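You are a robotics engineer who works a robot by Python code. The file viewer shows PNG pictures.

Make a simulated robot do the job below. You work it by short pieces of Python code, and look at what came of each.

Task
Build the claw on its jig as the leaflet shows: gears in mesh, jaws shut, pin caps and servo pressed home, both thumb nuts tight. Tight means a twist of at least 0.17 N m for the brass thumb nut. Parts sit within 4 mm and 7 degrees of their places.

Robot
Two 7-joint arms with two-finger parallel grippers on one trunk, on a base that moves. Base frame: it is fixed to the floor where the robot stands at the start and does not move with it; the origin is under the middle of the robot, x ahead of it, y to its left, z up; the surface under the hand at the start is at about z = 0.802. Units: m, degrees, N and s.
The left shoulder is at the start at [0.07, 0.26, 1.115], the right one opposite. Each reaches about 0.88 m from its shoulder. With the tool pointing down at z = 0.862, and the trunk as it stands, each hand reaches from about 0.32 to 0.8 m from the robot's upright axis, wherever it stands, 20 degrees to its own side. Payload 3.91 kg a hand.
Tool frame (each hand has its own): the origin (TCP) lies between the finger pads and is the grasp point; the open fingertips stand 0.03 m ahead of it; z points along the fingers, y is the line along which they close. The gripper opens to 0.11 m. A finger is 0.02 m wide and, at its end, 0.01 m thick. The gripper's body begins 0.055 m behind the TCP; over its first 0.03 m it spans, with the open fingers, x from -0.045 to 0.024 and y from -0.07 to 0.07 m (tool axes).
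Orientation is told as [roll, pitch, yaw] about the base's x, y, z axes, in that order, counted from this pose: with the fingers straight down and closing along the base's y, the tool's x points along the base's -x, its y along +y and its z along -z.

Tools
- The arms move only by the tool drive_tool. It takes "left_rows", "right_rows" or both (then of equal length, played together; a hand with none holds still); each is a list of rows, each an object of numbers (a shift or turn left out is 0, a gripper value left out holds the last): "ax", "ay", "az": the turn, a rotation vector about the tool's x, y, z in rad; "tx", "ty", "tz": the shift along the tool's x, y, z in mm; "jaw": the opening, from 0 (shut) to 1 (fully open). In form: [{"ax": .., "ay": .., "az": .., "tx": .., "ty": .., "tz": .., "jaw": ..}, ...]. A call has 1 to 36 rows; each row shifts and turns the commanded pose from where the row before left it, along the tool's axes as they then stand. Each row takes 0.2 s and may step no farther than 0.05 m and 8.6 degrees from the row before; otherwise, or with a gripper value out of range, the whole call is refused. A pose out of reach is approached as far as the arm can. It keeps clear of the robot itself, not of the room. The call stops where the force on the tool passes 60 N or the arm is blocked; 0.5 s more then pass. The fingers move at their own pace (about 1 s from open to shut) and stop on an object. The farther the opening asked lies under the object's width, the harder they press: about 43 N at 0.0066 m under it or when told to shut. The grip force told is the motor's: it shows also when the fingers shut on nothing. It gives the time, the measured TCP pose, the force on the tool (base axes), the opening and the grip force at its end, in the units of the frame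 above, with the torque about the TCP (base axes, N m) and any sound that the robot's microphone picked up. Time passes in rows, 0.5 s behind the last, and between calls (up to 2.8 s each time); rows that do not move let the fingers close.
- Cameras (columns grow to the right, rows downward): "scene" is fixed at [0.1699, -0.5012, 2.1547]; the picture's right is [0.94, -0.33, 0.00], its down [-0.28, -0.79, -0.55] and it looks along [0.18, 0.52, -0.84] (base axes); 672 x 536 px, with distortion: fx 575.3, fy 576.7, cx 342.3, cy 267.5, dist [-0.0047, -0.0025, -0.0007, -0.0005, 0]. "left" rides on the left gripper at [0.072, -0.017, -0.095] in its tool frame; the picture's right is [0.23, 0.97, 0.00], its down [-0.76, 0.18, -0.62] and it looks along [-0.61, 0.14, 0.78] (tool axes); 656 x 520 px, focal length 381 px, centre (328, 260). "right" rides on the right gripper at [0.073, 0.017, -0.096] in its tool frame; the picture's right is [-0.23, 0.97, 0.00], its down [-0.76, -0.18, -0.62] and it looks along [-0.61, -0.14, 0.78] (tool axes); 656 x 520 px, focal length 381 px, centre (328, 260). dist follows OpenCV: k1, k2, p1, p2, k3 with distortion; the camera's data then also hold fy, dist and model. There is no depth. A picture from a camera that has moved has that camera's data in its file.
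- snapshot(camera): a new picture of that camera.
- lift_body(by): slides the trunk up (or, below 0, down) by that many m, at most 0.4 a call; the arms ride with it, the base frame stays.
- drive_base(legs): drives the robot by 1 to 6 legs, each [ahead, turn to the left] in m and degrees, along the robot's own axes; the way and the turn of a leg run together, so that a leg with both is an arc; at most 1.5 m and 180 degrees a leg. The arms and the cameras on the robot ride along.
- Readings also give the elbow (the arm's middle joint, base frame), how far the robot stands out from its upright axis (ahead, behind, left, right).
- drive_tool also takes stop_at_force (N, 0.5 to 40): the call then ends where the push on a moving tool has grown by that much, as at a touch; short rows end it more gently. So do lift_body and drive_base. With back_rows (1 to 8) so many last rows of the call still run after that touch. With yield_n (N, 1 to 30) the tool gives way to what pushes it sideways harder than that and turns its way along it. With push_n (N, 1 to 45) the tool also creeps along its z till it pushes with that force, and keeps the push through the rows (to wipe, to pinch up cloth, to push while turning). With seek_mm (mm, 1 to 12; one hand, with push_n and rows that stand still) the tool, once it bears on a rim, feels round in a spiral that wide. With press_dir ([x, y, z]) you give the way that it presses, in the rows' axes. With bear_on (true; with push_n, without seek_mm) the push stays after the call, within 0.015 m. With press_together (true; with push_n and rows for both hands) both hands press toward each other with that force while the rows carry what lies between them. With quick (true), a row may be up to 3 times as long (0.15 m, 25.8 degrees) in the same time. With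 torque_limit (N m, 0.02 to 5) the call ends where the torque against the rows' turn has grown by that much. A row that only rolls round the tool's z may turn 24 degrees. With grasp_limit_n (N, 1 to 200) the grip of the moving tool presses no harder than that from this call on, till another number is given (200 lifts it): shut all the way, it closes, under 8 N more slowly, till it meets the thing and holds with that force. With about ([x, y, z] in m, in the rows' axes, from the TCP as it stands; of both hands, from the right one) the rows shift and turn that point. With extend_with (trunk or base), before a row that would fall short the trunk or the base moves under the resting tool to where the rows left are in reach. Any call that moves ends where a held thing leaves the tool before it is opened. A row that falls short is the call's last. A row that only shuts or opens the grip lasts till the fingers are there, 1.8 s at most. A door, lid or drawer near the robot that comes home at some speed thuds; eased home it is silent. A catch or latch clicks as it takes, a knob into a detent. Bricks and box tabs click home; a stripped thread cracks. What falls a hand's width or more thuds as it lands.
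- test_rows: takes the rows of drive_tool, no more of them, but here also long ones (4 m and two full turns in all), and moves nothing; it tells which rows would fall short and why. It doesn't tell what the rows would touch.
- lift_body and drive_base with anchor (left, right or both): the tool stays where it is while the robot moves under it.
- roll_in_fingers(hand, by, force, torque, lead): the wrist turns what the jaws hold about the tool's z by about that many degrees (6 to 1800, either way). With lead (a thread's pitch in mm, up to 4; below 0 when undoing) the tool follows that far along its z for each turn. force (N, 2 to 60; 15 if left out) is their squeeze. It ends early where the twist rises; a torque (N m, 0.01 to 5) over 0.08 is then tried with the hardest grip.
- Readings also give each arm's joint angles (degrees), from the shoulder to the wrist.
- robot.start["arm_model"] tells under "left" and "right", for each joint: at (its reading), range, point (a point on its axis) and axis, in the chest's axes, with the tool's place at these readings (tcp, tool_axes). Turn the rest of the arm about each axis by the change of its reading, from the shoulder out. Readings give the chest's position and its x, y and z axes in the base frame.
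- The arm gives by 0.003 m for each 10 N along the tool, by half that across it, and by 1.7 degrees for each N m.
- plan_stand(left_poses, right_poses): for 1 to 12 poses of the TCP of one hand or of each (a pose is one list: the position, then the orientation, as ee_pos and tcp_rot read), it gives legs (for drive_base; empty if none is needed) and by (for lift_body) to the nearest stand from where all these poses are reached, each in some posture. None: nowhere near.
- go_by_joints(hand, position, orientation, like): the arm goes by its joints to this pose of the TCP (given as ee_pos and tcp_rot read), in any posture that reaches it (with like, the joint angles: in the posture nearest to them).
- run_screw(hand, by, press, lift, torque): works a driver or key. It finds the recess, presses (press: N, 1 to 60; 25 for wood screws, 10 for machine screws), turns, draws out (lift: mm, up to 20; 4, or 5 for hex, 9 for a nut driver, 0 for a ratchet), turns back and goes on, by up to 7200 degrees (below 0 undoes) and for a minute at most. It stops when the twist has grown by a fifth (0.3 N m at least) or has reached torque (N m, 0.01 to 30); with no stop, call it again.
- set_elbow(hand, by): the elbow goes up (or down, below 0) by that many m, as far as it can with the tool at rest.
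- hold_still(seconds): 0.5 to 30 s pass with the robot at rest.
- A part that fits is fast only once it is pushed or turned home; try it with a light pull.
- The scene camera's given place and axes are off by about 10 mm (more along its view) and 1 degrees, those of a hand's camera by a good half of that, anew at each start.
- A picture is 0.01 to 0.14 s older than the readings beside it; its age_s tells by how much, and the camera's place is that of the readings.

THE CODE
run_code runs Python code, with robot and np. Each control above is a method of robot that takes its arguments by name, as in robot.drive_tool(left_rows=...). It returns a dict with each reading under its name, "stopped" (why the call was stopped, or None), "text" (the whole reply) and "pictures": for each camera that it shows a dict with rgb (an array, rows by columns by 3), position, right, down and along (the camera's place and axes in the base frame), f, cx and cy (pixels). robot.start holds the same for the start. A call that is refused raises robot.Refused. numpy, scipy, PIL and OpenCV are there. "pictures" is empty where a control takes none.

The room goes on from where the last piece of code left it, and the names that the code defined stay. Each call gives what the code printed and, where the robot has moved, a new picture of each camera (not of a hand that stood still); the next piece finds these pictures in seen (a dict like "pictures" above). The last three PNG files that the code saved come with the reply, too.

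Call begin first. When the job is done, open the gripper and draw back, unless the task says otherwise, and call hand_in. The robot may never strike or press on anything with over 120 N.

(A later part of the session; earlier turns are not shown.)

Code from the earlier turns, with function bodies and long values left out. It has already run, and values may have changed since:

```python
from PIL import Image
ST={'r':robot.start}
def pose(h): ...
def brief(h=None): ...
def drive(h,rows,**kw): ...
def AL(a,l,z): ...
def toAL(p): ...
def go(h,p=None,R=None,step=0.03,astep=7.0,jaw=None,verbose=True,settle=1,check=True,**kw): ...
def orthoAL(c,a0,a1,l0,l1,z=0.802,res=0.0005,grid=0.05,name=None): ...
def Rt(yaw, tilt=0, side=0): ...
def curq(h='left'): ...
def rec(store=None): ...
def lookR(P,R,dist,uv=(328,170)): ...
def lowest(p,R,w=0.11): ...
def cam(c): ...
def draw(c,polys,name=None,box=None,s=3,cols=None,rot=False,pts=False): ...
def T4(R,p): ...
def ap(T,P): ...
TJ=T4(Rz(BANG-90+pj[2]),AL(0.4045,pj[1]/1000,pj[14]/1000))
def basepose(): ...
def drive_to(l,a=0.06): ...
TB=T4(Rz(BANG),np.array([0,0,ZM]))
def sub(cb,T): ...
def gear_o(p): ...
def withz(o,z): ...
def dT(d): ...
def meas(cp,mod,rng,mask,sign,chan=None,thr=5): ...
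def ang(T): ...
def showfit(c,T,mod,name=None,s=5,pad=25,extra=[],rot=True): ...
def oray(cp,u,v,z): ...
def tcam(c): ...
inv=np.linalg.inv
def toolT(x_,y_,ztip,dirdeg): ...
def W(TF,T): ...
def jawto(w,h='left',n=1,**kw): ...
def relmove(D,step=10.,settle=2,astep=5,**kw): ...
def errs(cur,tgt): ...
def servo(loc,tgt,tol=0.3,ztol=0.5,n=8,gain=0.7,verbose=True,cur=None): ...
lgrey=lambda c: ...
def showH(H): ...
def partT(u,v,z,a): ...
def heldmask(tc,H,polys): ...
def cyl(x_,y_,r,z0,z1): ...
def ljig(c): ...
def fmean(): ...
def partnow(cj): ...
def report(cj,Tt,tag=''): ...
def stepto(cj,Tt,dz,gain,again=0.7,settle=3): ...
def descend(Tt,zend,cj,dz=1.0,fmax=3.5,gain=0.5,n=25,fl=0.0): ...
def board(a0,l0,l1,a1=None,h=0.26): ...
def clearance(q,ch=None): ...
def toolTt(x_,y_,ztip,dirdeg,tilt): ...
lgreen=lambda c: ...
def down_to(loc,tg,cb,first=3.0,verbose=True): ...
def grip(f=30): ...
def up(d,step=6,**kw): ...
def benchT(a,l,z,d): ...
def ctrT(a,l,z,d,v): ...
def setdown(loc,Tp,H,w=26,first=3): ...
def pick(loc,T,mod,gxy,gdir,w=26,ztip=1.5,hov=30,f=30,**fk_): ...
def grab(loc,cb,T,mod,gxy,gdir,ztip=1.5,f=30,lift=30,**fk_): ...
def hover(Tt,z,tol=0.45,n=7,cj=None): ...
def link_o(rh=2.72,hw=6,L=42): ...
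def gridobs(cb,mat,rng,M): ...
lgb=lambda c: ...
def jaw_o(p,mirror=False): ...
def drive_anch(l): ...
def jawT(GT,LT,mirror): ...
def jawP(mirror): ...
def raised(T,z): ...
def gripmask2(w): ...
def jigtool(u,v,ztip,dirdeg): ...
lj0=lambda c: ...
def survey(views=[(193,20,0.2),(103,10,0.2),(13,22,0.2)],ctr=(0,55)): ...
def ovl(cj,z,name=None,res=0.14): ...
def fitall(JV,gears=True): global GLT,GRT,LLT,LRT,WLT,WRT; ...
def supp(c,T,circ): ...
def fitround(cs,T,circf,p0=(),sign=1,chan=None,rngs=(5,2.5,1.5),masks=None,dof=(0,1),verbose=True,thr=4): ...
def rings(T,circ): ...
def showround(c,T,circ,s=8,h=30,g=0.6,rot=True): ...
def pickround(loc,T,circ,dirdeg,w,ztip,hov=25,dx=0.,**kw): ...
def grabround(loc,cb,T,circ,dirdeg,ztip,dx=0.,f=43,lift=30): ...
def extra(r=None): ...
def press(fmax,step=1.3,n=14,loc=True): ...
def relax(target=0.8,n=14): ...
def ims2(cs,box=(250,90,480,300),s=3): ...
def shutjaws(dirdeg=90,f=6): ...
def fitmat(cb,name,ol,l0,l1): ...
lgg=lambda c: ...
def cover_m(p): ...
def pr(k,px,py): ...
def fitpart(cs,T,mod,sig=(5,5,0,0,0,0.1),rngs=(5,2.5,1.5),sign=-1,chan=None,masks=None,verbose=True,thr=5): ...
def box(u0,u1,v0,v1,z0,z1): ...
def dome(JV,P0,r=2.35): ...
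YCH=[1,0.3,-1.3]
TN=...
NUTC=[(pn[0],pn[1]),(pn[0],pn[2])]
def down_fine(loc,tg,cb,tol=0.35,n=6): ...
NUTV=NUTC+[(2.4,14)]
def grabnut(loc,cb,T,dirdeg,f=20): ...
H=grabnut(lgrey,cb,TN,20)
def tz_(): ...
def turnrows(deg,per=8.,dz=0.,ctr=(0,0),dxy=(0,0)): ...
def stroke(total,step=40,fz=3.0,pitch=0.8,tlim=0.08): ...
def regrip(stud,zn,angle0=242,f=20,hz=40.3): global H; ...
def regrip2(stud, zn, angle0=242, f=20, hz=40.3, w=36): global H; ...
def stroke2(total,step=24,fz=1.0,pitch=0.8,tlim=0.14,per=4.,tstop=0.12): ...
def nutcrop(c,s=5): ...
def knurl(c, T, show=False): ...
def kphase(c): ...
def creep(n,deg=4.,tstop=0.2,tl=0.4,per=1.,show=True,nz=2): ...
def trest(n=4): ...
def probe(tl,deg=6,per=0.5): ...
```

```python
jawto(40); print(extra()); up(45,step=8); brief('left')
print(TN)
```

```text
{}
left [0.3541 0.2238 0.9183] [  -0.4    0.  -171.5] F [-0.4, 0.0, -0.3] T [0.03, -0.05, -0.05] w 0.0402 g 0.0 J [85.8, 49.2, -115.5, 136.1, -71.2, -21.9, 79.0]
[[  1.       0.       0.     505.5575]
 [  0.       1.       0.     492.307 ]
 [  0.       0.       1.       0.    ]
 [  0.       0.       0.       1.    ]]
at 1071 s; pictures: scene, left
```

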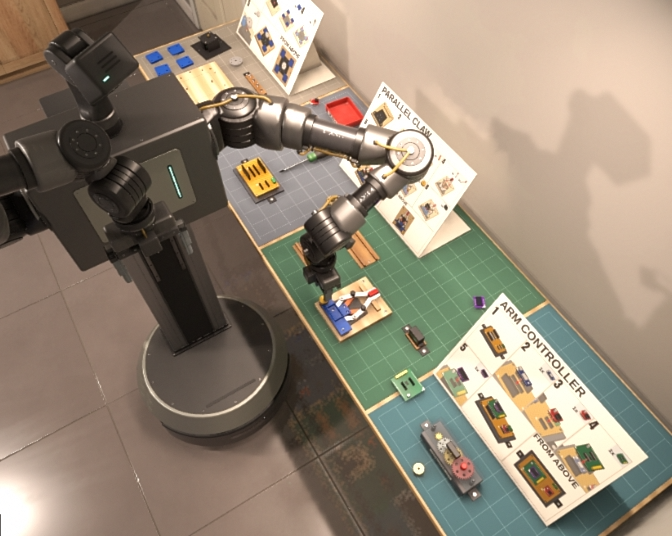

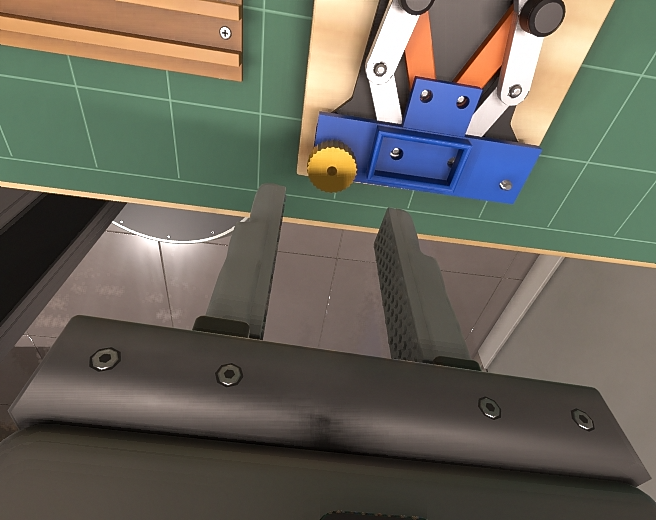

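```python
print(TB)
p,R=pose('left'); go('left',[p[0],p[1],0.98],R,jaw=1.0)
print(clearance(curq()))
def toTB(a,l,z=0.8016): return ap(inv(TB),AL(a,l,z))*1000
print(toTB(0.37,-0.36))
sc=robot.snapshot(camera='scene')['pictures']['scene']['rgb']
im=np.asarray(sc); Image.fromarray(np.hstack([np.asarray(Image.fromarray(im[400:520,380:500]).resize((600,600),Image.LANCZOS)),np.asarray(Image.fromarray(im[150:270,270:390]).resize((600,600),Image.LANCZOS))])).save('a.png')
```

```text
[[ 0.9747 -0.2235  0.      0.    ]
 [ 0.2235  0.9747  0.      0.    ]
 [ 0.      0.      1.      0.8016]
 [ 0.      0.      0.      1.    ]]
left [0.3537 0.2245 0.9787] [  -0.5    0.1 -171.5] F [0.3, -0.2, 0.6] T [0.01, 0.02, 0.05] w 0.11 g 0.0 J [98.7, 48.9, -117.6, 143.2, -72.6, -12.6, 86.1]
{'upper': np.float64(0.349), 'fore': np.float64(0.349), 'hand': np.float64(0.354), 'cam': np.float64(0.332), 'wall': np.float64(0.318)}
[ 370.     -360.        0.0101]
at 1072 s; pictures: scene, left, a.png
```

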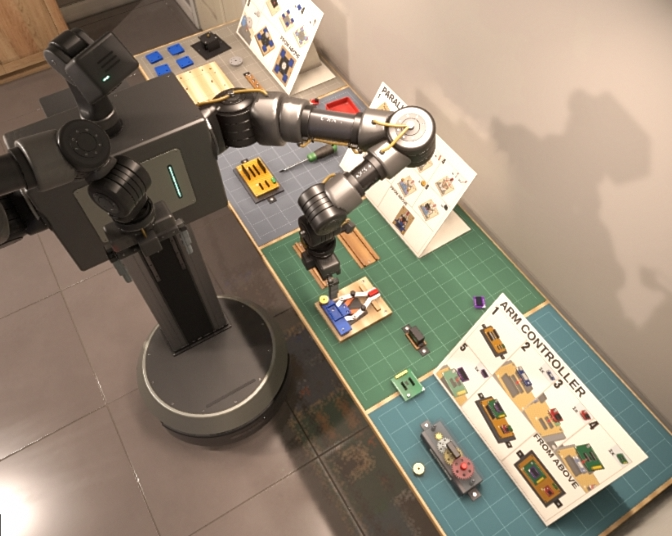

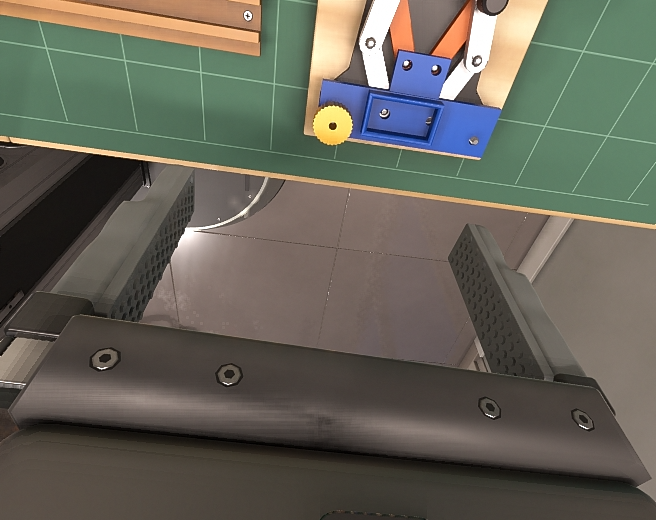

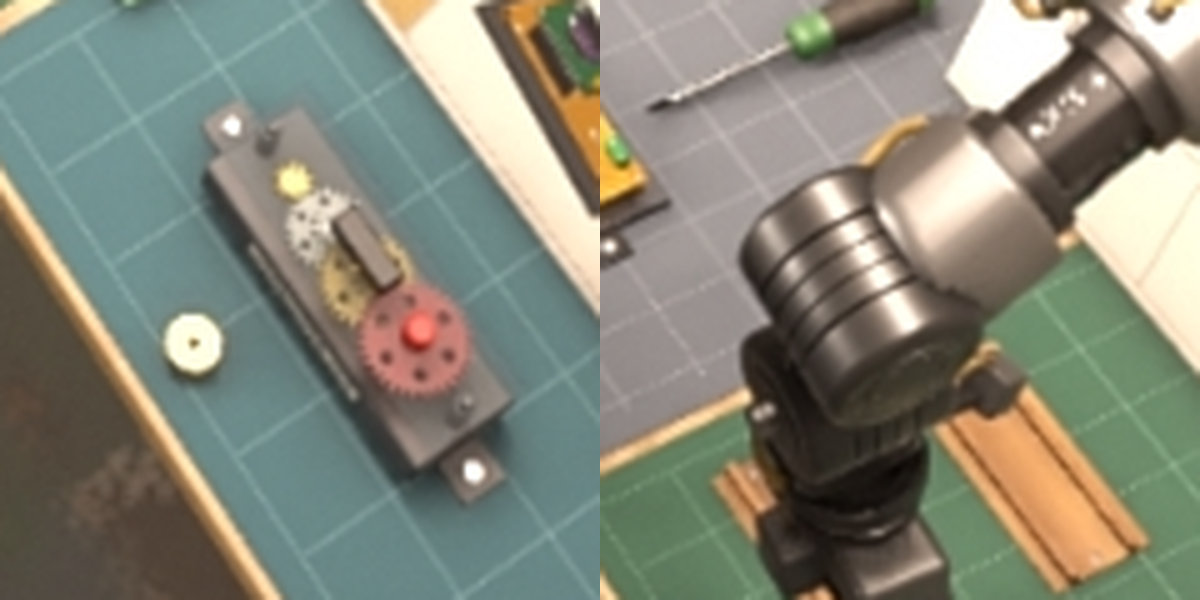

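```python
p,R=pose('left'); go('left',p,Rt(100,0),verbose=False); go('left',p,Rt(13,0))
drive_to(0.0,a=0.088); print(clearance(curq())); brief('left')
R=Rt(13,15); p=lookR(AL(0.375,-0.36,0.81),R,0.22,(328,150)); print(toAL(p),lowest(p,R))
go('left',p,R,settle=3); print(clearance(curq()))
c=rec(); cb=lgb(c); orthoAL(cam(c),0.32,0.56,-0.48,-0.24,z=0.8156,res=0.0003,name='a.png');
```

```text
left [0.3535 0.2255 0.9769] [ 0.1 -0.1 13. ] F [0.2, 0.8, 0.3] T [-0.03, 0.01, -0.03] w 0.11 g 0.1 J [98.3, 48.7, -118.2, 143.3, -72.1, -13.9, -89.2]
base [0.09  0.002 0.083] None
{'upper': np.float64(0.269), 'fore': np.float64(0.255), 'hand': np.float64(0.21), 'cam': np.float64(0.335), 'wall': np.float64(0.319)}
left [ 0.4574 -0.2288  0.9782] [ 0.1  0.  13. ] F [-0.4, -1.3, 0.6] T [0.0, -0.02, 0.01] w 0.11 g 0.0 J [98.3, 48.6, -118.2, 143.4, -72.1, -14.0, -88.8]
[ 0.3994 -0.3586  0.9056] 0.8740810151703519
left [ 0.4694 -0.2598  0.9056] [ 0.  14.9 13. ] F [0.2, -0.4, 0.3] T [0.0, -0.01, 0.0] w 0.11 g 0.0 J [83.5, 60.4, -114.6, 125.5, -53.0, -12.2, -122.2]
{'upper': np.float64(0.198), 'fore': np.float64(0.17), 'hand': np.float64(0.169), 'cam': np.float64(0.278), 'wall': np.float64(0.27)}
at 1082 s; pictures: scene, right, left, a.png
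```

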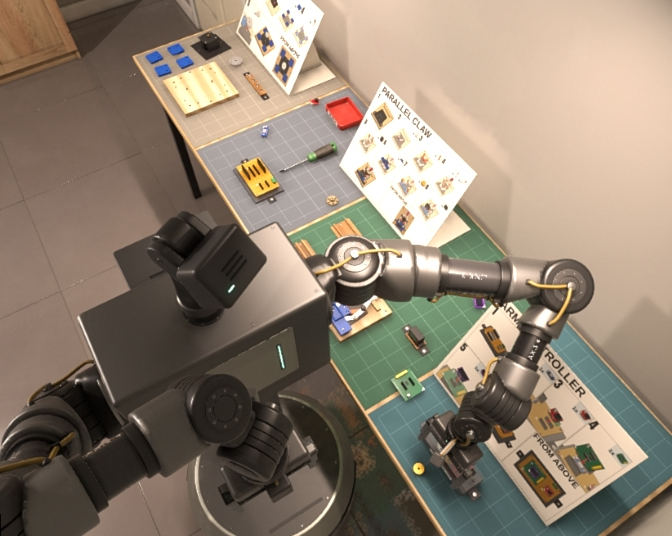

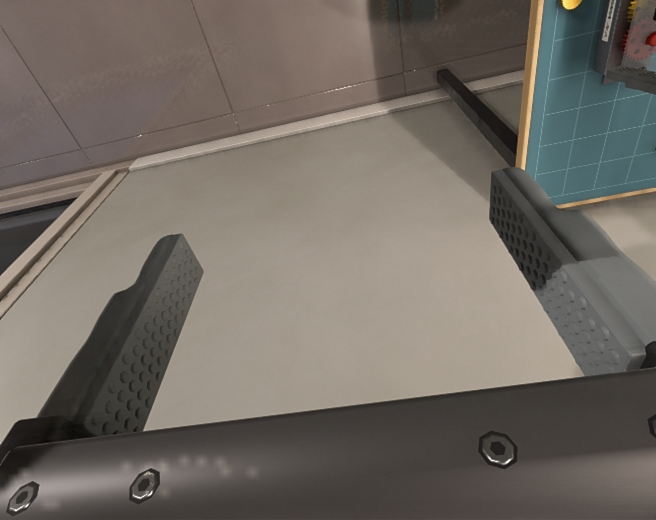

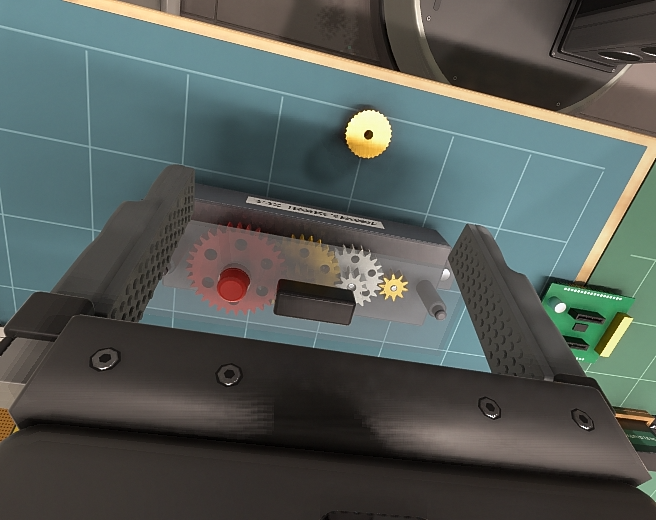

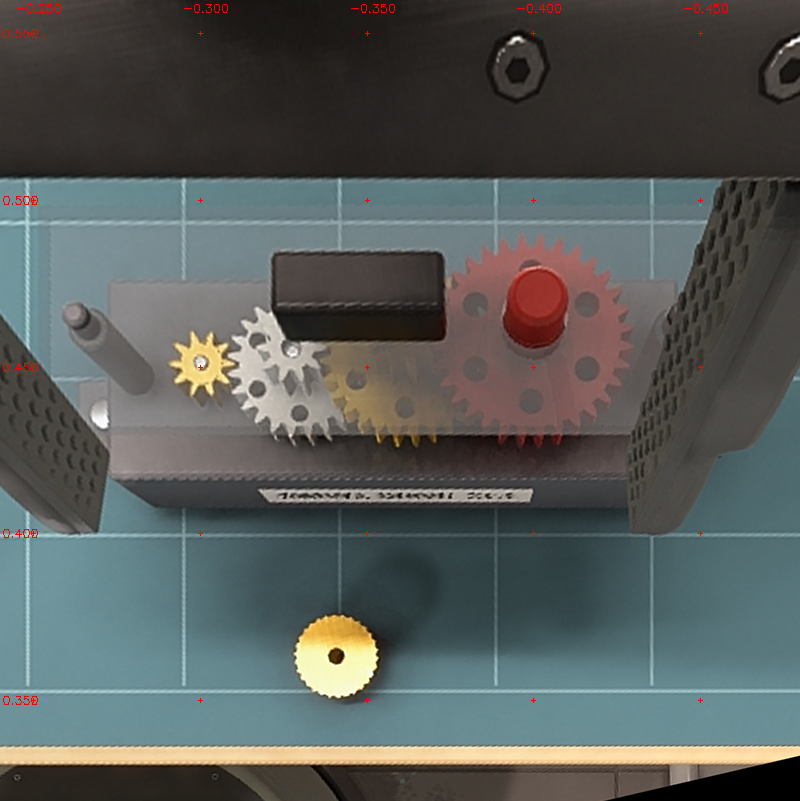

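```python
TN=T4(np.eye(3),[363.3,-340.8,0.]); TN,_=fitround(cb,TN,lambda p:NUTC,sign=-1,chan=YCH); print(TN[:3,3])
go('left',*W(TB,toolT(TN[0,3],TN[1,3],75,0)),jaw=40/110,settle=2,step=0.02)
cb,TN=pickround(lgb,TN,NUTC,0,40,9.7,hov=30,sign=-1,chan=YCH)
Image.fromarray(showround(cb,TN,NUTV,h=50,s=6,g=0.7)).save('a.png'); print(clearance(curq())); brief('left')
```

```text
round [-0.06  1.57] n [60] med 0.227
[ 363.2373 -339.2341    0.    ]
left [ 0.4324 -0.2476  0.9063] [ 0.2  0.2 13.2] F [-0.6, -0.3, 0.2] T [0.01, -0.02, 0.0] w 0.0402 g 0.1 J [86.6, 41.6, -119.4, 132.7, -67.2, -22.6, -92.9]
round [ 0.19 -0.37] n [58] med 0.095
[ 363.43 -339.61    0.  ]
{'upper': np.float64(0.2), 'fore': np.float64(0.199), 'hand': np.float64(0.184), 'cam': np.float64(0.305), 'wall': np.float64(0.36)}
left [ 0.4276 -0.249   0.8606] [-0.5 -0.1 12.6] F [0.1, -0.1, -0.4] T [0.02, 0.01, -0.01] w 0.0402 g 0.0 J [79.7, 40.4, -119.8, 126.5, -63.7, -27.8, -98.9]
at 1085 s; pictures: scene, left, a.png
```

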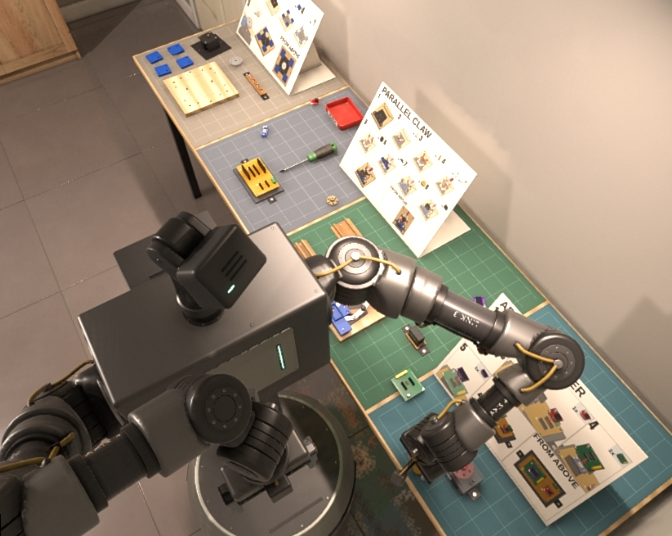

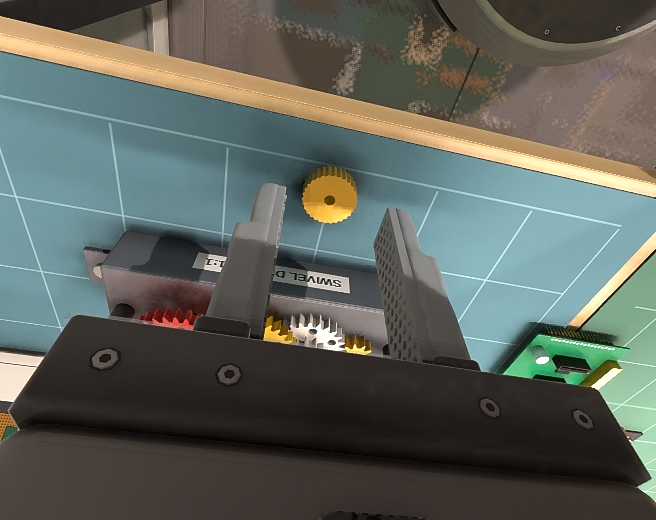

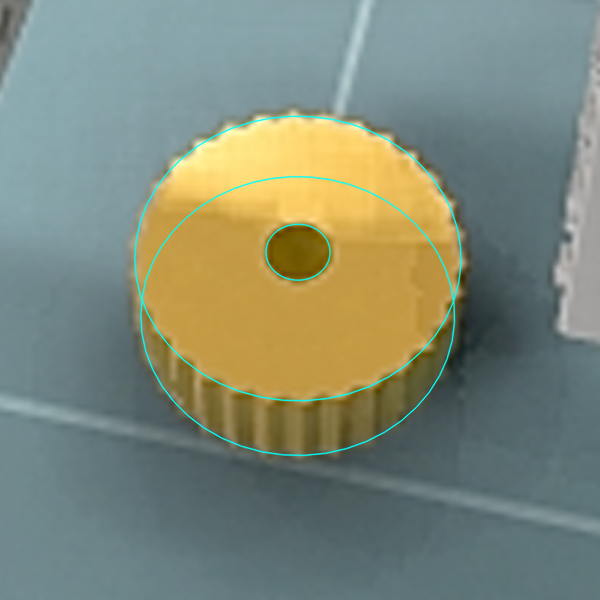

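```python
H=grabnut(lgb,cb,TN,0); print(extra())
```

```text
e [-0.88  0.91 -3.1 ] [-0.13  0.26 -0.13] [-0.5, -0.23, 0.01]
  e [ 0.05  0.39 -1.05] [-0.11  0.28 -0.12] [-0.15, 0.05, -0.24]
  e [ 0.31  0.12 -0.75] [ 0.04 -0.41 -0.11] [-0.12, -0.12, 0.12]
  e [ 0.25  0.35 -0.31] [-0.15  0.26 -0.15] [0.12, 0.03, -0.09]
  f [ 0.61 -1.06 -0.15]
  f [-0.01 -0.56  0.11]
  f [0.48 0.34 0.45]
  f [0.34 0.24 0.54]
  f [0.36 0.28 0.52]
  f [ 0.25  0.39 -0.35]
left [ 0.4305 -0.2492  0.8413] [-0.2 -0.1 12.5] F [-0.1, -0.2, 0.5] T [-0.05, -0.01, 0.0] w 0.0238 g 21.2 J [76.8, 40.7, -119.7, 123.1, -61.6, -28.8, -102.8]
in tool [ 0.74  0.47 39.56] rot [-0.2   0.02 -0.3 ]
{}
at 1099 s; pictures: scene, left, a.png
```

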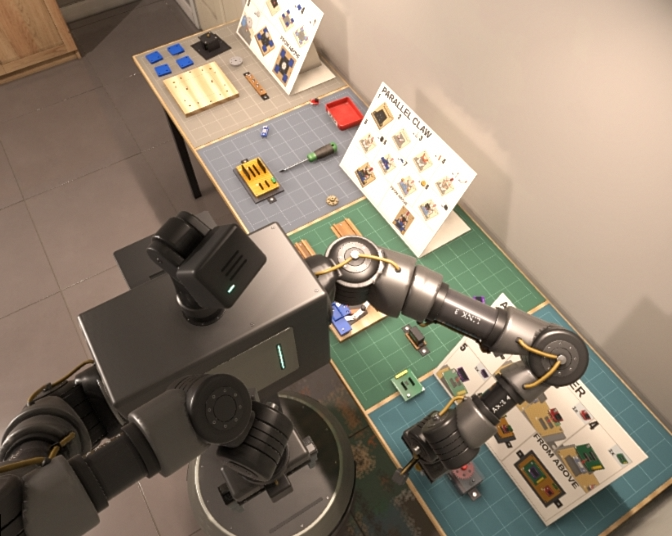

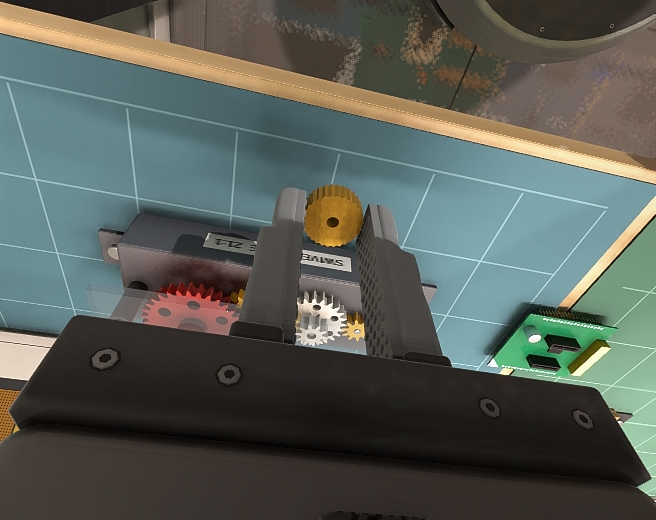

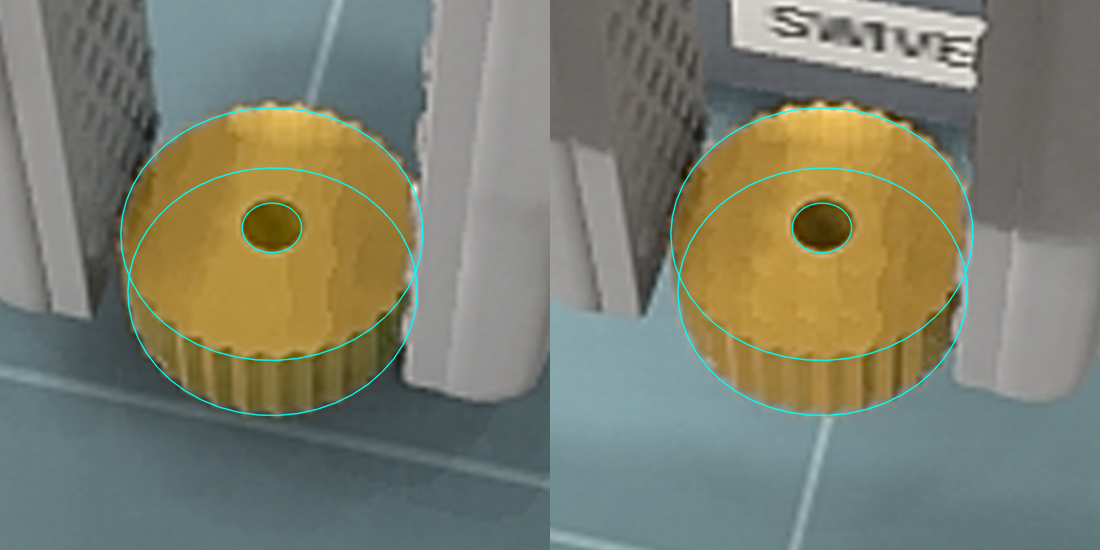

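```python
p,R=pose('left'); go('left',[p[0],p[1],0.98],R,step=0.02)
drive_to(0.42,a=0.088); brief('left'); print(extra())
SR=(48,-8)
Tt=partT(48,-8,11.6,240)
p,R=W(TJ,raised(Tt,70)@inv(H)); print(toAL(p))
p0,R0_=pose('left')
go('left',[p[0],p[1],0.97],Rt(100,0),verbose=False); go('left',[p[0],p[1],0.96],Rt(190,0),verbose=False); go('left',p,R,settle=3)
c=rec(); HM=heldmask(tcam(c),H,[cyl(0,0,13,0,14)]); cj=ljig(c); report(cj,Tt,'at')
Image.fromarray(showround(tcam(c),H,NUTV,h=55,s=5,g=0.7)).save('a.png'); print(clearance(curq()))
```

```text
left [ 0.4304 -0.2522  0.979 ] [-0.1 -0.1 12.5] F [0.7, -0.1, -0.8] T [-0.04, -0.01, 0.0] w 0.0238 g 20.8 J [97.1, 41.8, -116.4, 140.5, -71.9, -13.2, -85.1]
base [0.086 0.42  0.183] None
left [0.3356 0.1529 0.9779] [-0.1 -0.1 12.5] F [0.2, 0.0, -0.6] T [0.01, -0.01, 0.01] w 0.0238 g 20.5 J [97.1, 41.8, -116.4, 140.5, -71.9, -13.1, -85.1]
{}
[0.3963 0.0427 0.9311]
left [0.3778 0.1291 0.9315] [   0.1    0.  -107.4] F [-1.0, 0.1, 1.0] T [0.03, 0.01, -0.01] w 0.0238 g 21.1 J [92.4, 47.5, -118.3, 128.7, -67.7, -15.0, 137.3]
at z 71.2 exy [-0.57 -1.88] ea [-0.2   0.17 -0.01] F [-0.2  0.5 -0.5] M [0.03, 0.01, -0.01]
{'upper': np.float64(0.34), 'fore': np.float64(0.329), 'hand': np.float64(0.282), 'cam': np.float64(0.361), 'wall': np.float64(0.326)}
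at 1112 s; pictures: scene, right, left, a.png
```

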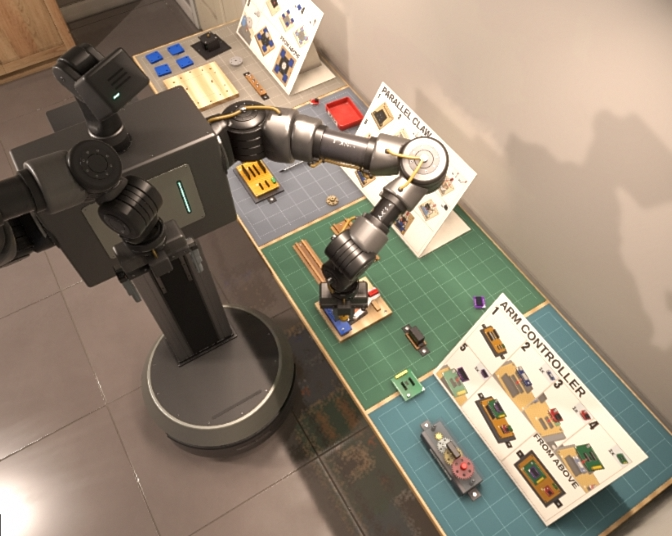

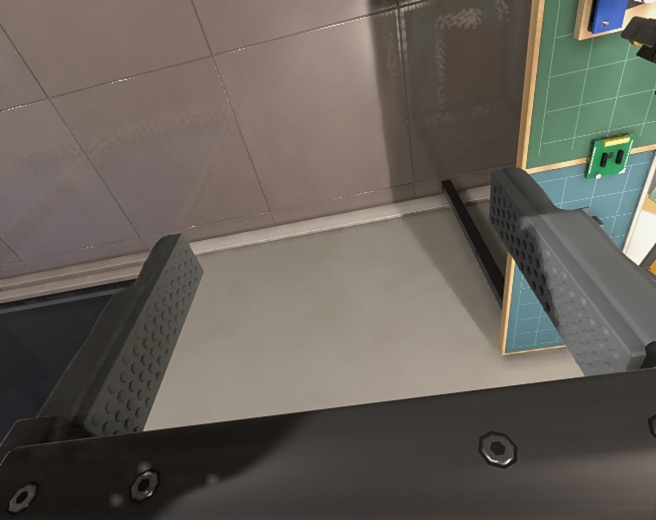

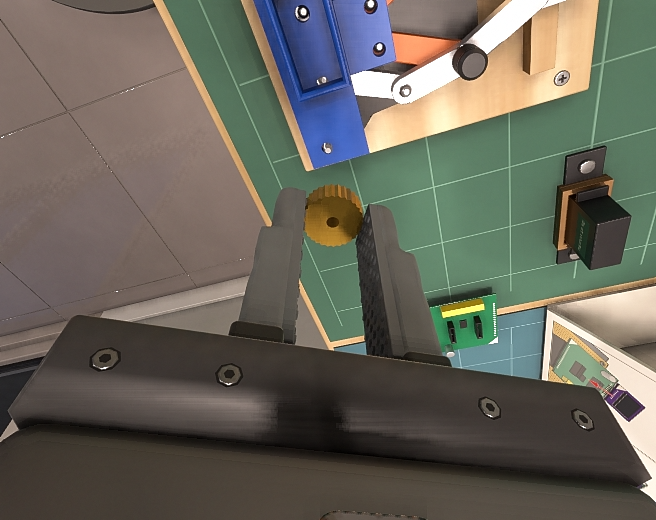

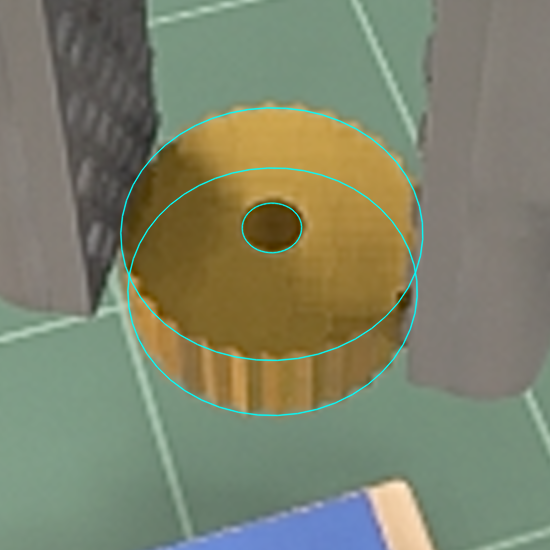

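```python
cj=hover(Tt,32,cj=cj)
im1=draw(cj,rings(T4(np.eye(3),[48,-8,0]),[(2.5,11.6),(2.5,15.5)]),None,(290,140,380,230),6,rot=False)
cj=hover(Tt,17.5,cj=cj)
Image.fromarray(im1).save('a.png')
```

```text
hover z 71.2 exy [-0.57 -1.88] ea [-0.2   0.17 -0.01] F [-0.2  0.5 -0.5] M [0.03, 0.01, -0.01]
hover z 34.64 exy [-0.2   0.47] ea [ 0.21 -0.13  0.11] F [ 0.1  0.1 -0.5] M [0.0, -0.02, -0.02]
hover z 33.3 exy [-0.3   0.17] ea [ 0.22 -0.13  0.1 ] F [ 0.   0.2 -0.5] M [0.02, -0.01, 0.04]
hover z 31.65 exy [-0.01  0.86] ea [-0.21  0.11  0.08] F [-0.1  0.5 -0.3] M [0.04, 0.0, -0.01]
hover z 31.68 exy [0.03 0.69] ea [-0.18  0.11  0.09] F [-0.2  0.1 -0.5] M [0.02, 0.01, -0.02]
hover z 32.2 exy [ 0.56 -0.1 ] ea [ 0.03 -0.05 -0.19] F [ 0.   0.2 -0.4] M [-0.01, -0.01, -0.02]
hover z 32.2 exy [ 0.62 -0.08] ea [ 0.03 -0.04 -0.18] F [-0.4  0.1 -0.5] M [-0.01, -0.03, 0.01]
hover z 31.93 exy [-0.4   0.44] ea [ 0.03 -0.05 -0.17] F [-0.3 -0.3 -0.2] M [0.02, -0.02, 0.02]
hover z 31.93 exy [-0.4   0.44] ea [ 0.03 -0.05 -0.17] F [-0.3 -0.3 -0.2] M [0.02, -0.02, 0.02]
hover z 20.66 exy [-0.52  0.37] ea [-0.01 -0.05 -0.18] F [-0.1 -0.1 -0.7] M [-0.02, -0.02, 0.01]
hover z 18.96 exy [ 0.06 -0.54] ea [ 0.01 -0.08  0.34] F [-0.1  0.2 -0.3] M [-0.01, -0.02, -0.02]
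hover z 18.44 exy [0.2  0.19] ea [ 0.01 -0.06  0.29] F [ 0.1  0.  -0.4] M [-0.03, 0.0, -0.01]
hover z 17.74 exy [ 0.01 -0.02] ea [ 0.01 -0.07 -0.16] F [-0.2  0.2 -0.4] M [-0.02, 0.03, 0.0]
at 1123 s; pictures: scene, left, a.png
```

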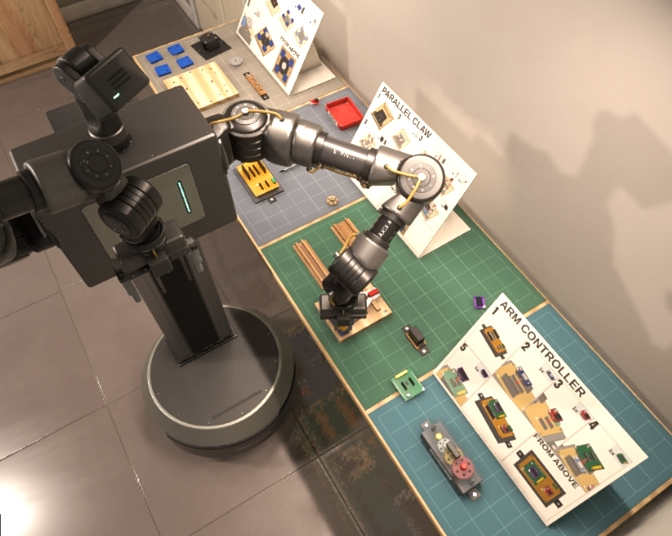

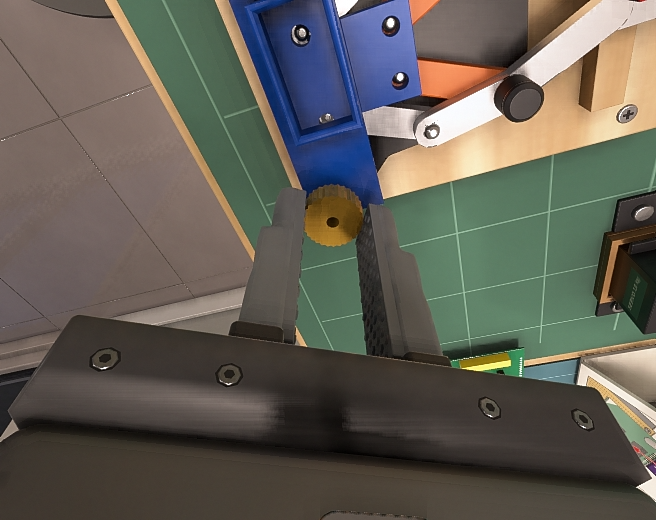

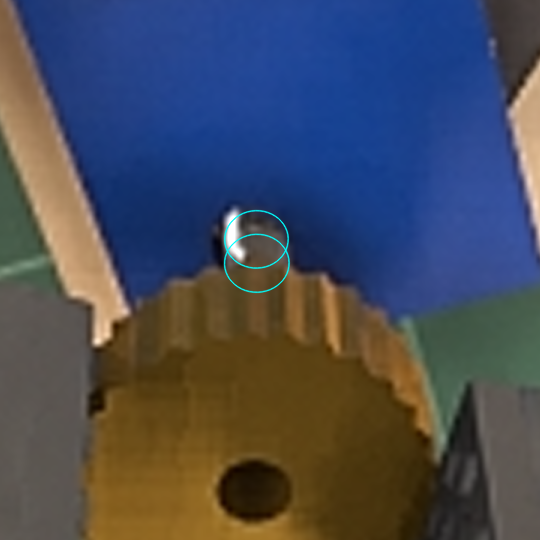

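```python
cj=descend(Tt,11.6,cj,gain=0.3,fmax=2,dz=0.8); print(extra())
```

```text
down z 17.42 exy [-0.09 -0.19] ea [ 0.01 -0.07 -0.16] F [-0.2 -0.  -0.1] M [0.01, -0.03, -0.01]
down z 16.12 exy [-0.16 -0.3 ] ea [ 0.01 -0.06 -0.15] F [-0.2  0.1 -0.7] M [-0.01, 0.0, 0.01]
down z 15.83 exy [-0.27 -0.38] ea [ 0.03 -0.09  0.35] F [ 0.2  0.1 -0.6] M [-0.01, 0.0, 0.03]
down z 14.62 exy [ 0.05 -0.14] ea [-0.28  0.11 -0.15] F [0.7 1.5 0.1] M [0.05, 0.08, 0.03]
down z 14.58 exy [ 0.05 -0.11] ea [-0.1  -0.02 -0.11] F [0.5 2.1 3.2] M [-0.02, -0.13, -0.04]
force
{}
at 1128 s; pictures: scene, left
```

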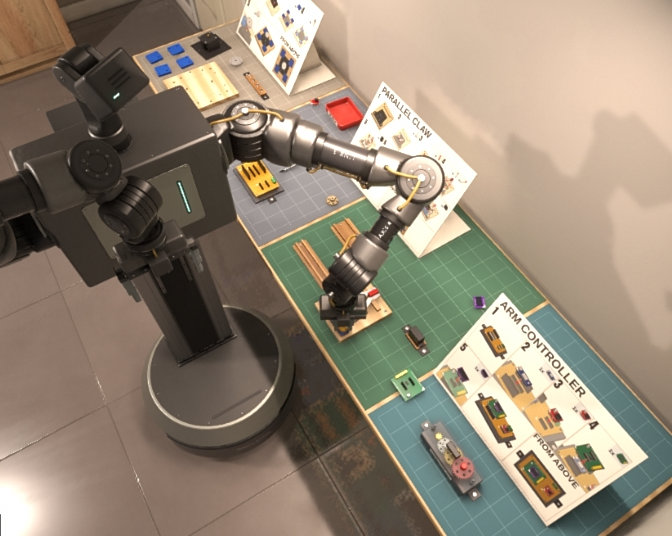

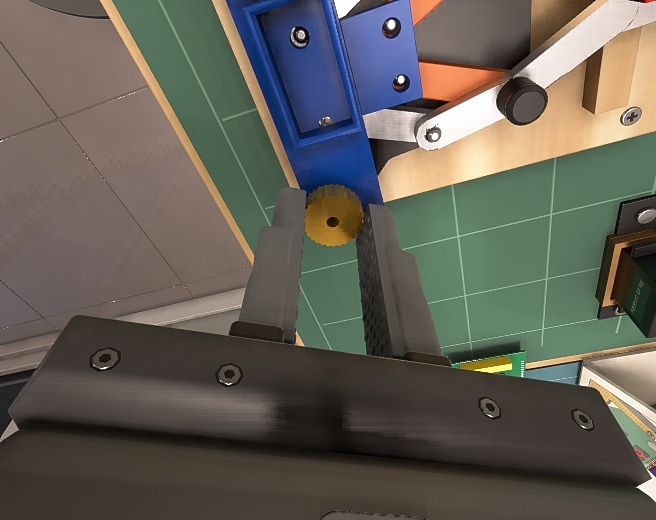

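```python
cj=stroke(280,step=40); zn=partnow(cj)[2,3]; print(zn)
```

```text
40 z 14.6 [48.01 -7.78] ang -160.1 F [-0.6  0.2  0.5] Tz 0.03 J7 91.4 None {}
80 z 14.48 [48.12 -7.96] ang 160.0 F [-0.1  0.7  3.7] Tz 0.03 J7 51.4 None {}
120 z 14.27 [48.3  -8.05] ang 119.8 F [2.1 1.1 3.1] Tz -0.01 J7 11.6 None {}
160 z 14.24 [48.15 -8.2 ] ang 79.7 F [-0.3  0.2  0.2] Tz -0.05 J7 -28.7 None {}
200 z 14.2 [48.04 -8.3 ] ang 39.9 F [-0.5  0.5  3.3] Tz 0.04 J7 -68.7 None {}
240 z 14.08 [47.82 -8.24] ang -0.3 F [0.2 0.3 3.5] Tz 0.02 J7 -109.2 None {}
280 z 13.88 [47.78 -8.12] ang -40.4 F [1.  2.1 3.9] Tz -0.01 J7 -148.8 None {}
13.879268476953406
at 1140 s; pictures: scene, left
```

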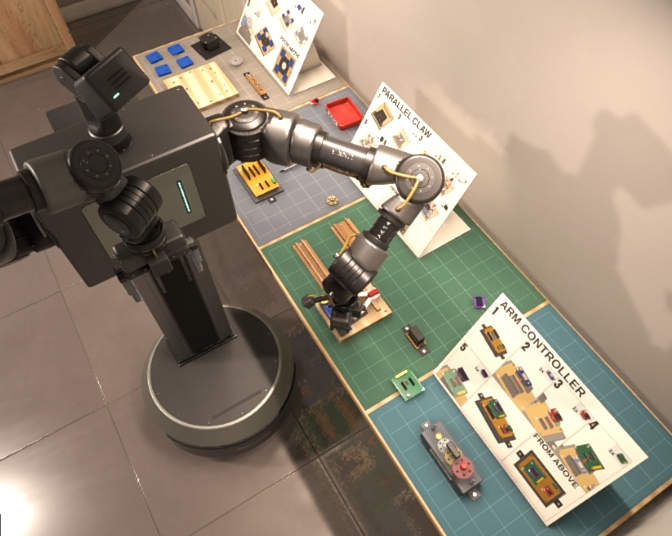

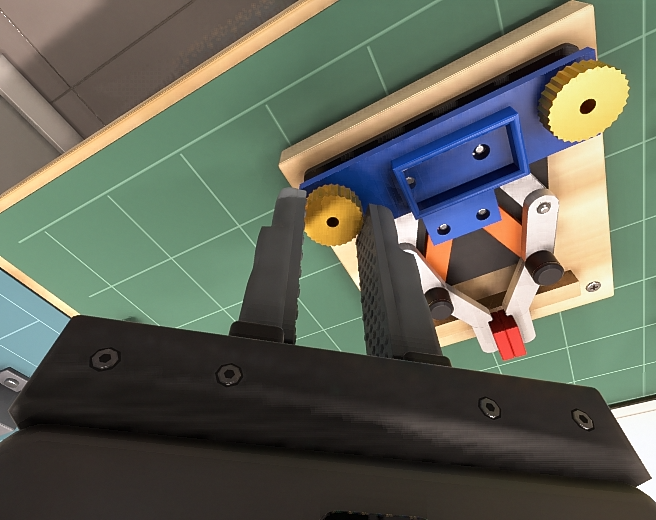

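```python
for k in range(3):
    cj=regrip(SR,zn)
    cj=stroke(288,step=72,tlim=0.12); zn=partnow(cj)[2,3]; print('zn',zn)
    if ST['r']['stopped']: break
```

```text
relaxed [1.1 2.4 1. ]
regrip err [ 0.12 -0.02 -0.31]
in tool [-0.03  0.   40.95] rot [-0.45  0.07  0.18]
w 0.0235 21.2 F [-0.   0.4  0.3] tip z 24.08
72 z 13.73 [47.94 -8.06] ang 169.6 F [0.9 1.8 3.9] Tz -0.01 J7 60.1 None {}
144 z 13.44 [48.11 -8.23] ang 97.7 F [-0.3 -0.5  0.1] Tz -0.01 J7 -11.7 None {}
216 z 13.29 [47.79 -8.17] ang 25.8 F [0.8 1.5 3.5] Tz 0.05 J7 -82.1 None {}
288 z 12.96 [47.8  -8.05] ang -46.5 F [1.3 2.1 4.7] Tz 0.03 J7 -155.1 None {}
zn 12.963647158901303
relaxed [ 0.4 -0.3  1. ]
regrip err [-0.16 -0.33 -0.17]
in tool [-0.29  0.   40.34] rot [ 0.14 -0.41 -0.39]
w 0.0241 20.7 F [-0.1 -0.5  0.1] tip z 22.55
72 z 12.89 [48.02 -8.07] ang 170.1 F [-0.5 -0.4  0.3] Tz -0.02 J7 59.8 None {}
144 z 12.6 [48.  -8.1] ang 98.0 F [0.5 0.2 0.9] Tz -0.04 J7 -11.3 None {}
216 z 12.43 [47.86 -8.07] ang 25.9 F [ 0.8 -1.   2.7] Tz 0.02 J7 -83.8 None {}
288 z 12.12 [47.81 -7.9 ] ang -46.0 F [-0.9  0.4  3.9] Tz 0.03 J7 -154.6 None {}
zn 12.122498457849368
relaxed [-0.5 -0.7 -0.2]
regrip err [0.04 0.08 0.08]
in tool [-0.17  0.   40.55] rot [ 0.1  -0.23  0.11]
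w 0.0236 17.1 F [0.6 1.3 0.2] tip z 21.92
72 z 11.95 [48.07 -8.02] ang 170.1 F [2.9 1.  2.9] Tz -0.01 J7 60.9 None {}
144 z 11.58 [48.08 -8.11] ang 97.9 F [ 0.6 -0.6  0.5] Tz -0.03 J7 -11.0 None {}
216 z 11.38 [47.86 -8.02] ang 25.8 F [ 0.8 -0.4  4. ] Tz -0.02 J7 -82.8 None {}
288 z 11.07 [47.87 -7.91] ang -46.0 F [ 0.3 -0.   0.2] Tz -0.03 J7 -154.1 None {}
zn 11.070647097223173
at 1200 s; pictures: scene, left
```

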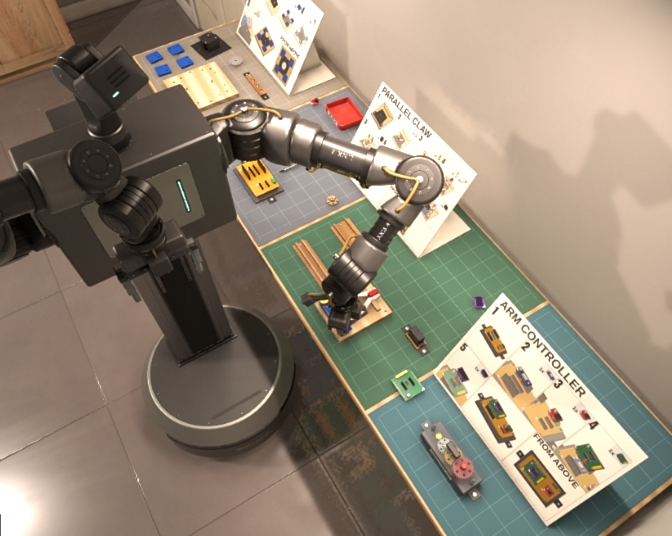

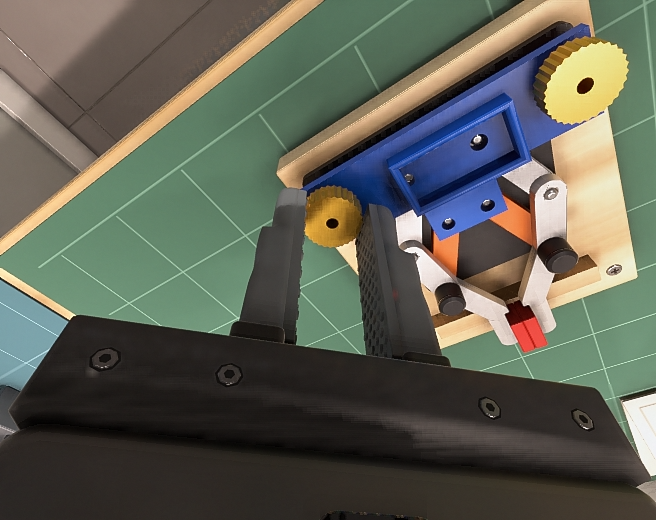

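```python
zn=12.0
cj=regrip(SR,zn,hz=40.0)
cj=stroke2(288,step=36,per=6,tlim=0.13,fz=2.0); print(extra())
```

```text
relaxed [ 0.3 -0.   0.2]
regrip err [ 0.2  -0.38 -0.59]
in tool [-0.46  0.   40.29] rot [ 0.01  0.07 -0.04]
w 0.024 20.7 F [-0.1  0.1  0.3] tip z 21.54
36 z 11.91 tip 21.44 [48.11 -7.92] ang -153.9 F [-0.5 -0.2  0.3] T [0.01, 0.04, -0.04] J7 96.6 None
72 z 11.96 tip 21.5 [48.07 -7.94] ang 170.2 F [1.  2.5 1. ] T [0.03, 0.01, 0.05] J7 60.6 None
108 z 11.8 tip 21.33 [48.2  -8.07] ang 134.1 F [1.7 1.9 1.1] T [0.03, -0.06, 0.0] J7 24.2 None
144 z 11.71 tip 21.25 [48.17 -8.11] ang 98.2 F [-0.1  0.4  0.1] T [0.01, 0.04, -0.02] J7 -11.5 None
180 z 11.66 tip 21.2 [48.06 -8.19] ang 62.0 F [ 1.2 -2.1  0.1] T [-0.05, 0.0, 0.01] J7 -47.6 None
216 z 11.65 tip 21.19 [47.93 -8.24] ang 26.1 F [1.2 0.9 0.2] T [-0.01, 0.03, -0.02] J7 -83.5 None
252 z 11.57 tip 21.11 [47.81 -8.17] ang -9.9 F [-0.7 -1.1  0.3] T [-0.02, -0.01, -0.04] J7 -118.6 None
288 z 11.48 tip 21.02 [47.74 -8.07] ang -45.7 F [-1.3 -1.1  0. ] T [0.01, -0.01, 0.08] J7 -155.2 None
{}
at 1230 s; pictures: scene
```

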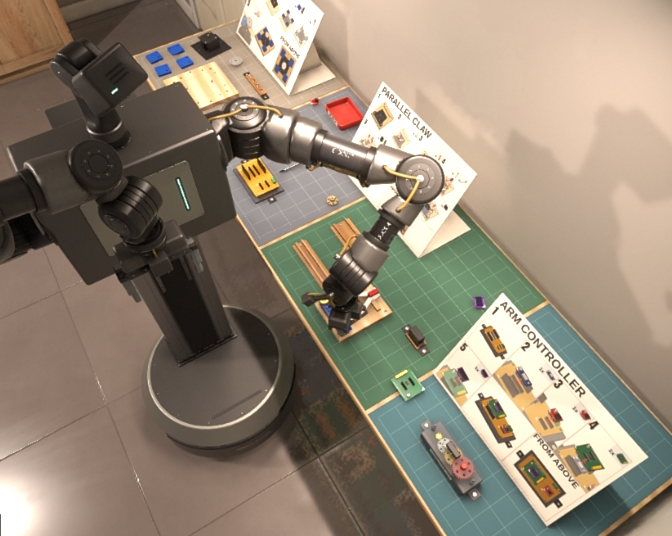

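```python
zn=11.5
cj=regrip(SR,zn,f=200,hz=39.8)
def probe(tl,deg=6,per=0.5):
    t0=trest(); c=rec(); k0=kphase(c); a0=ang(partnow(ljig(c)))
    r=drive('left',turnrows(deg,per=per,ctr=H[:2,3]),torque_limit=tl); t1=tz_(); st=r['stopped']; ex=extra()
    c=rec(); k=kphase(c); a1=ang(partnow(ljig(c)))
    print('limit',tl,'rest',t0,'after',t1,'ang',round(a1,1),'turned',round((a0-a1+180)%360-180,1),'slip',round((k-k0+6)%12-6,1),'F',fmean().round(1),st and st[:20],{k:v for k,v in ex.items() if 'stopped' not in k})
    return st,t0
st,t0=probe(0.14,deg=36,per=1.0)
```

```text
relaxed [-1.3 -1.1  0. ]
regrip err [0.2  0.   0.24]
in tool [-0.16  0.   39.44] rot [ 0.1  -0.31  0.15]
w 0.0234 43.2 F [ 0.1 -0.   0.1] tip z 20.19
limit 0.14 rest 0.022 after 0.17 ang -153.5 turned 35.5 slip 1.3 F [0.5 2.5 2.1] None {}
at 1251 s; pictures: scene, left
```

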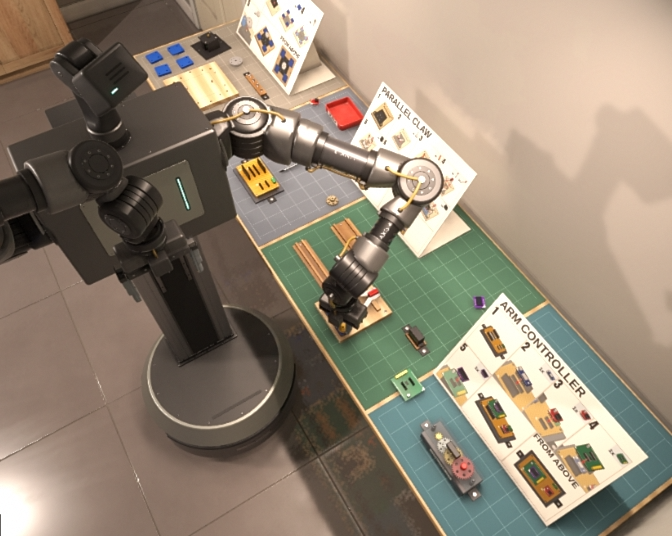

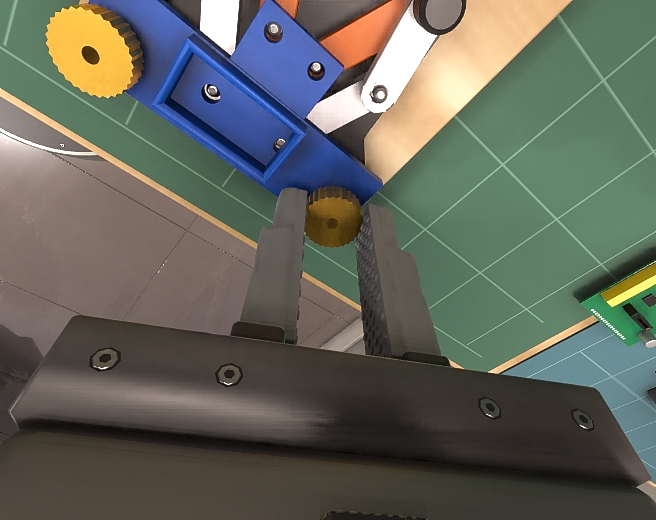

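```python
def probeabs(target,deg=18,per=0.5):
    t0=trest(6); c=rec(); k0=kphase(c); a0=ang(partnow(ljig(c)))
    r=drive('left',turnrows(deg,per=per,ctr=H[:2,3]),torque_limit=float(max(0.04,target-t0))); t1=tz_(); st=r['stopped']; ex=extra()
    c=rec(); k=kphase(c); a1=ang(partnow(ljig(c)))
    print('target',target,'rest',t0,'after',t1,'ang',round(a1,1),'turned',round((a0-a1+180)%360-180,1),'slip',round((k-k0+6)%12-6,1),'F',fmean().round(1),st and st[:20],{k:v for k,v in ex.items() if 'stopped' not in k})
    return st
for tg in (0.20,0.24,0.28):
    for j in range(2):
        if probeabs(tg): break
```

```text
target 0.2 rest -0.018 after 0.06 ang -171.7 turned 17.6 slip 0.8 F [ 0.  -0.8  0.2] None {}
target 0.2 rest 0.027 after 0.14 ang 170.2 turned 17.9 slip 0.2 F [-1.2 -0.1  2.8] None {}
target 0.24 rest 0.048 after 0.09 ang 152.0 turned 17.9 slip 1.2 F [-0.1 -1.4  0.7] None {}
target 0.24 rest 0.062 after 0.17 ang 134.5 turned 17.5 slip 0.7 F [-0.4 -2.9 -0.2] None {}
target 0.28 rest 0.047 after 0.23 ang 116.9 turned 17.2 slip 0.4 F [-1.4 -1.4 -0.5] None {}
target 0.28 rest 0.105 after -0.07 ang 113.5 turned 2.6 slip 0.2 F [-1.1 -0.6  0.9] stopped in row 7 (le {}
at 1326 s; pictures: scene, left
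```

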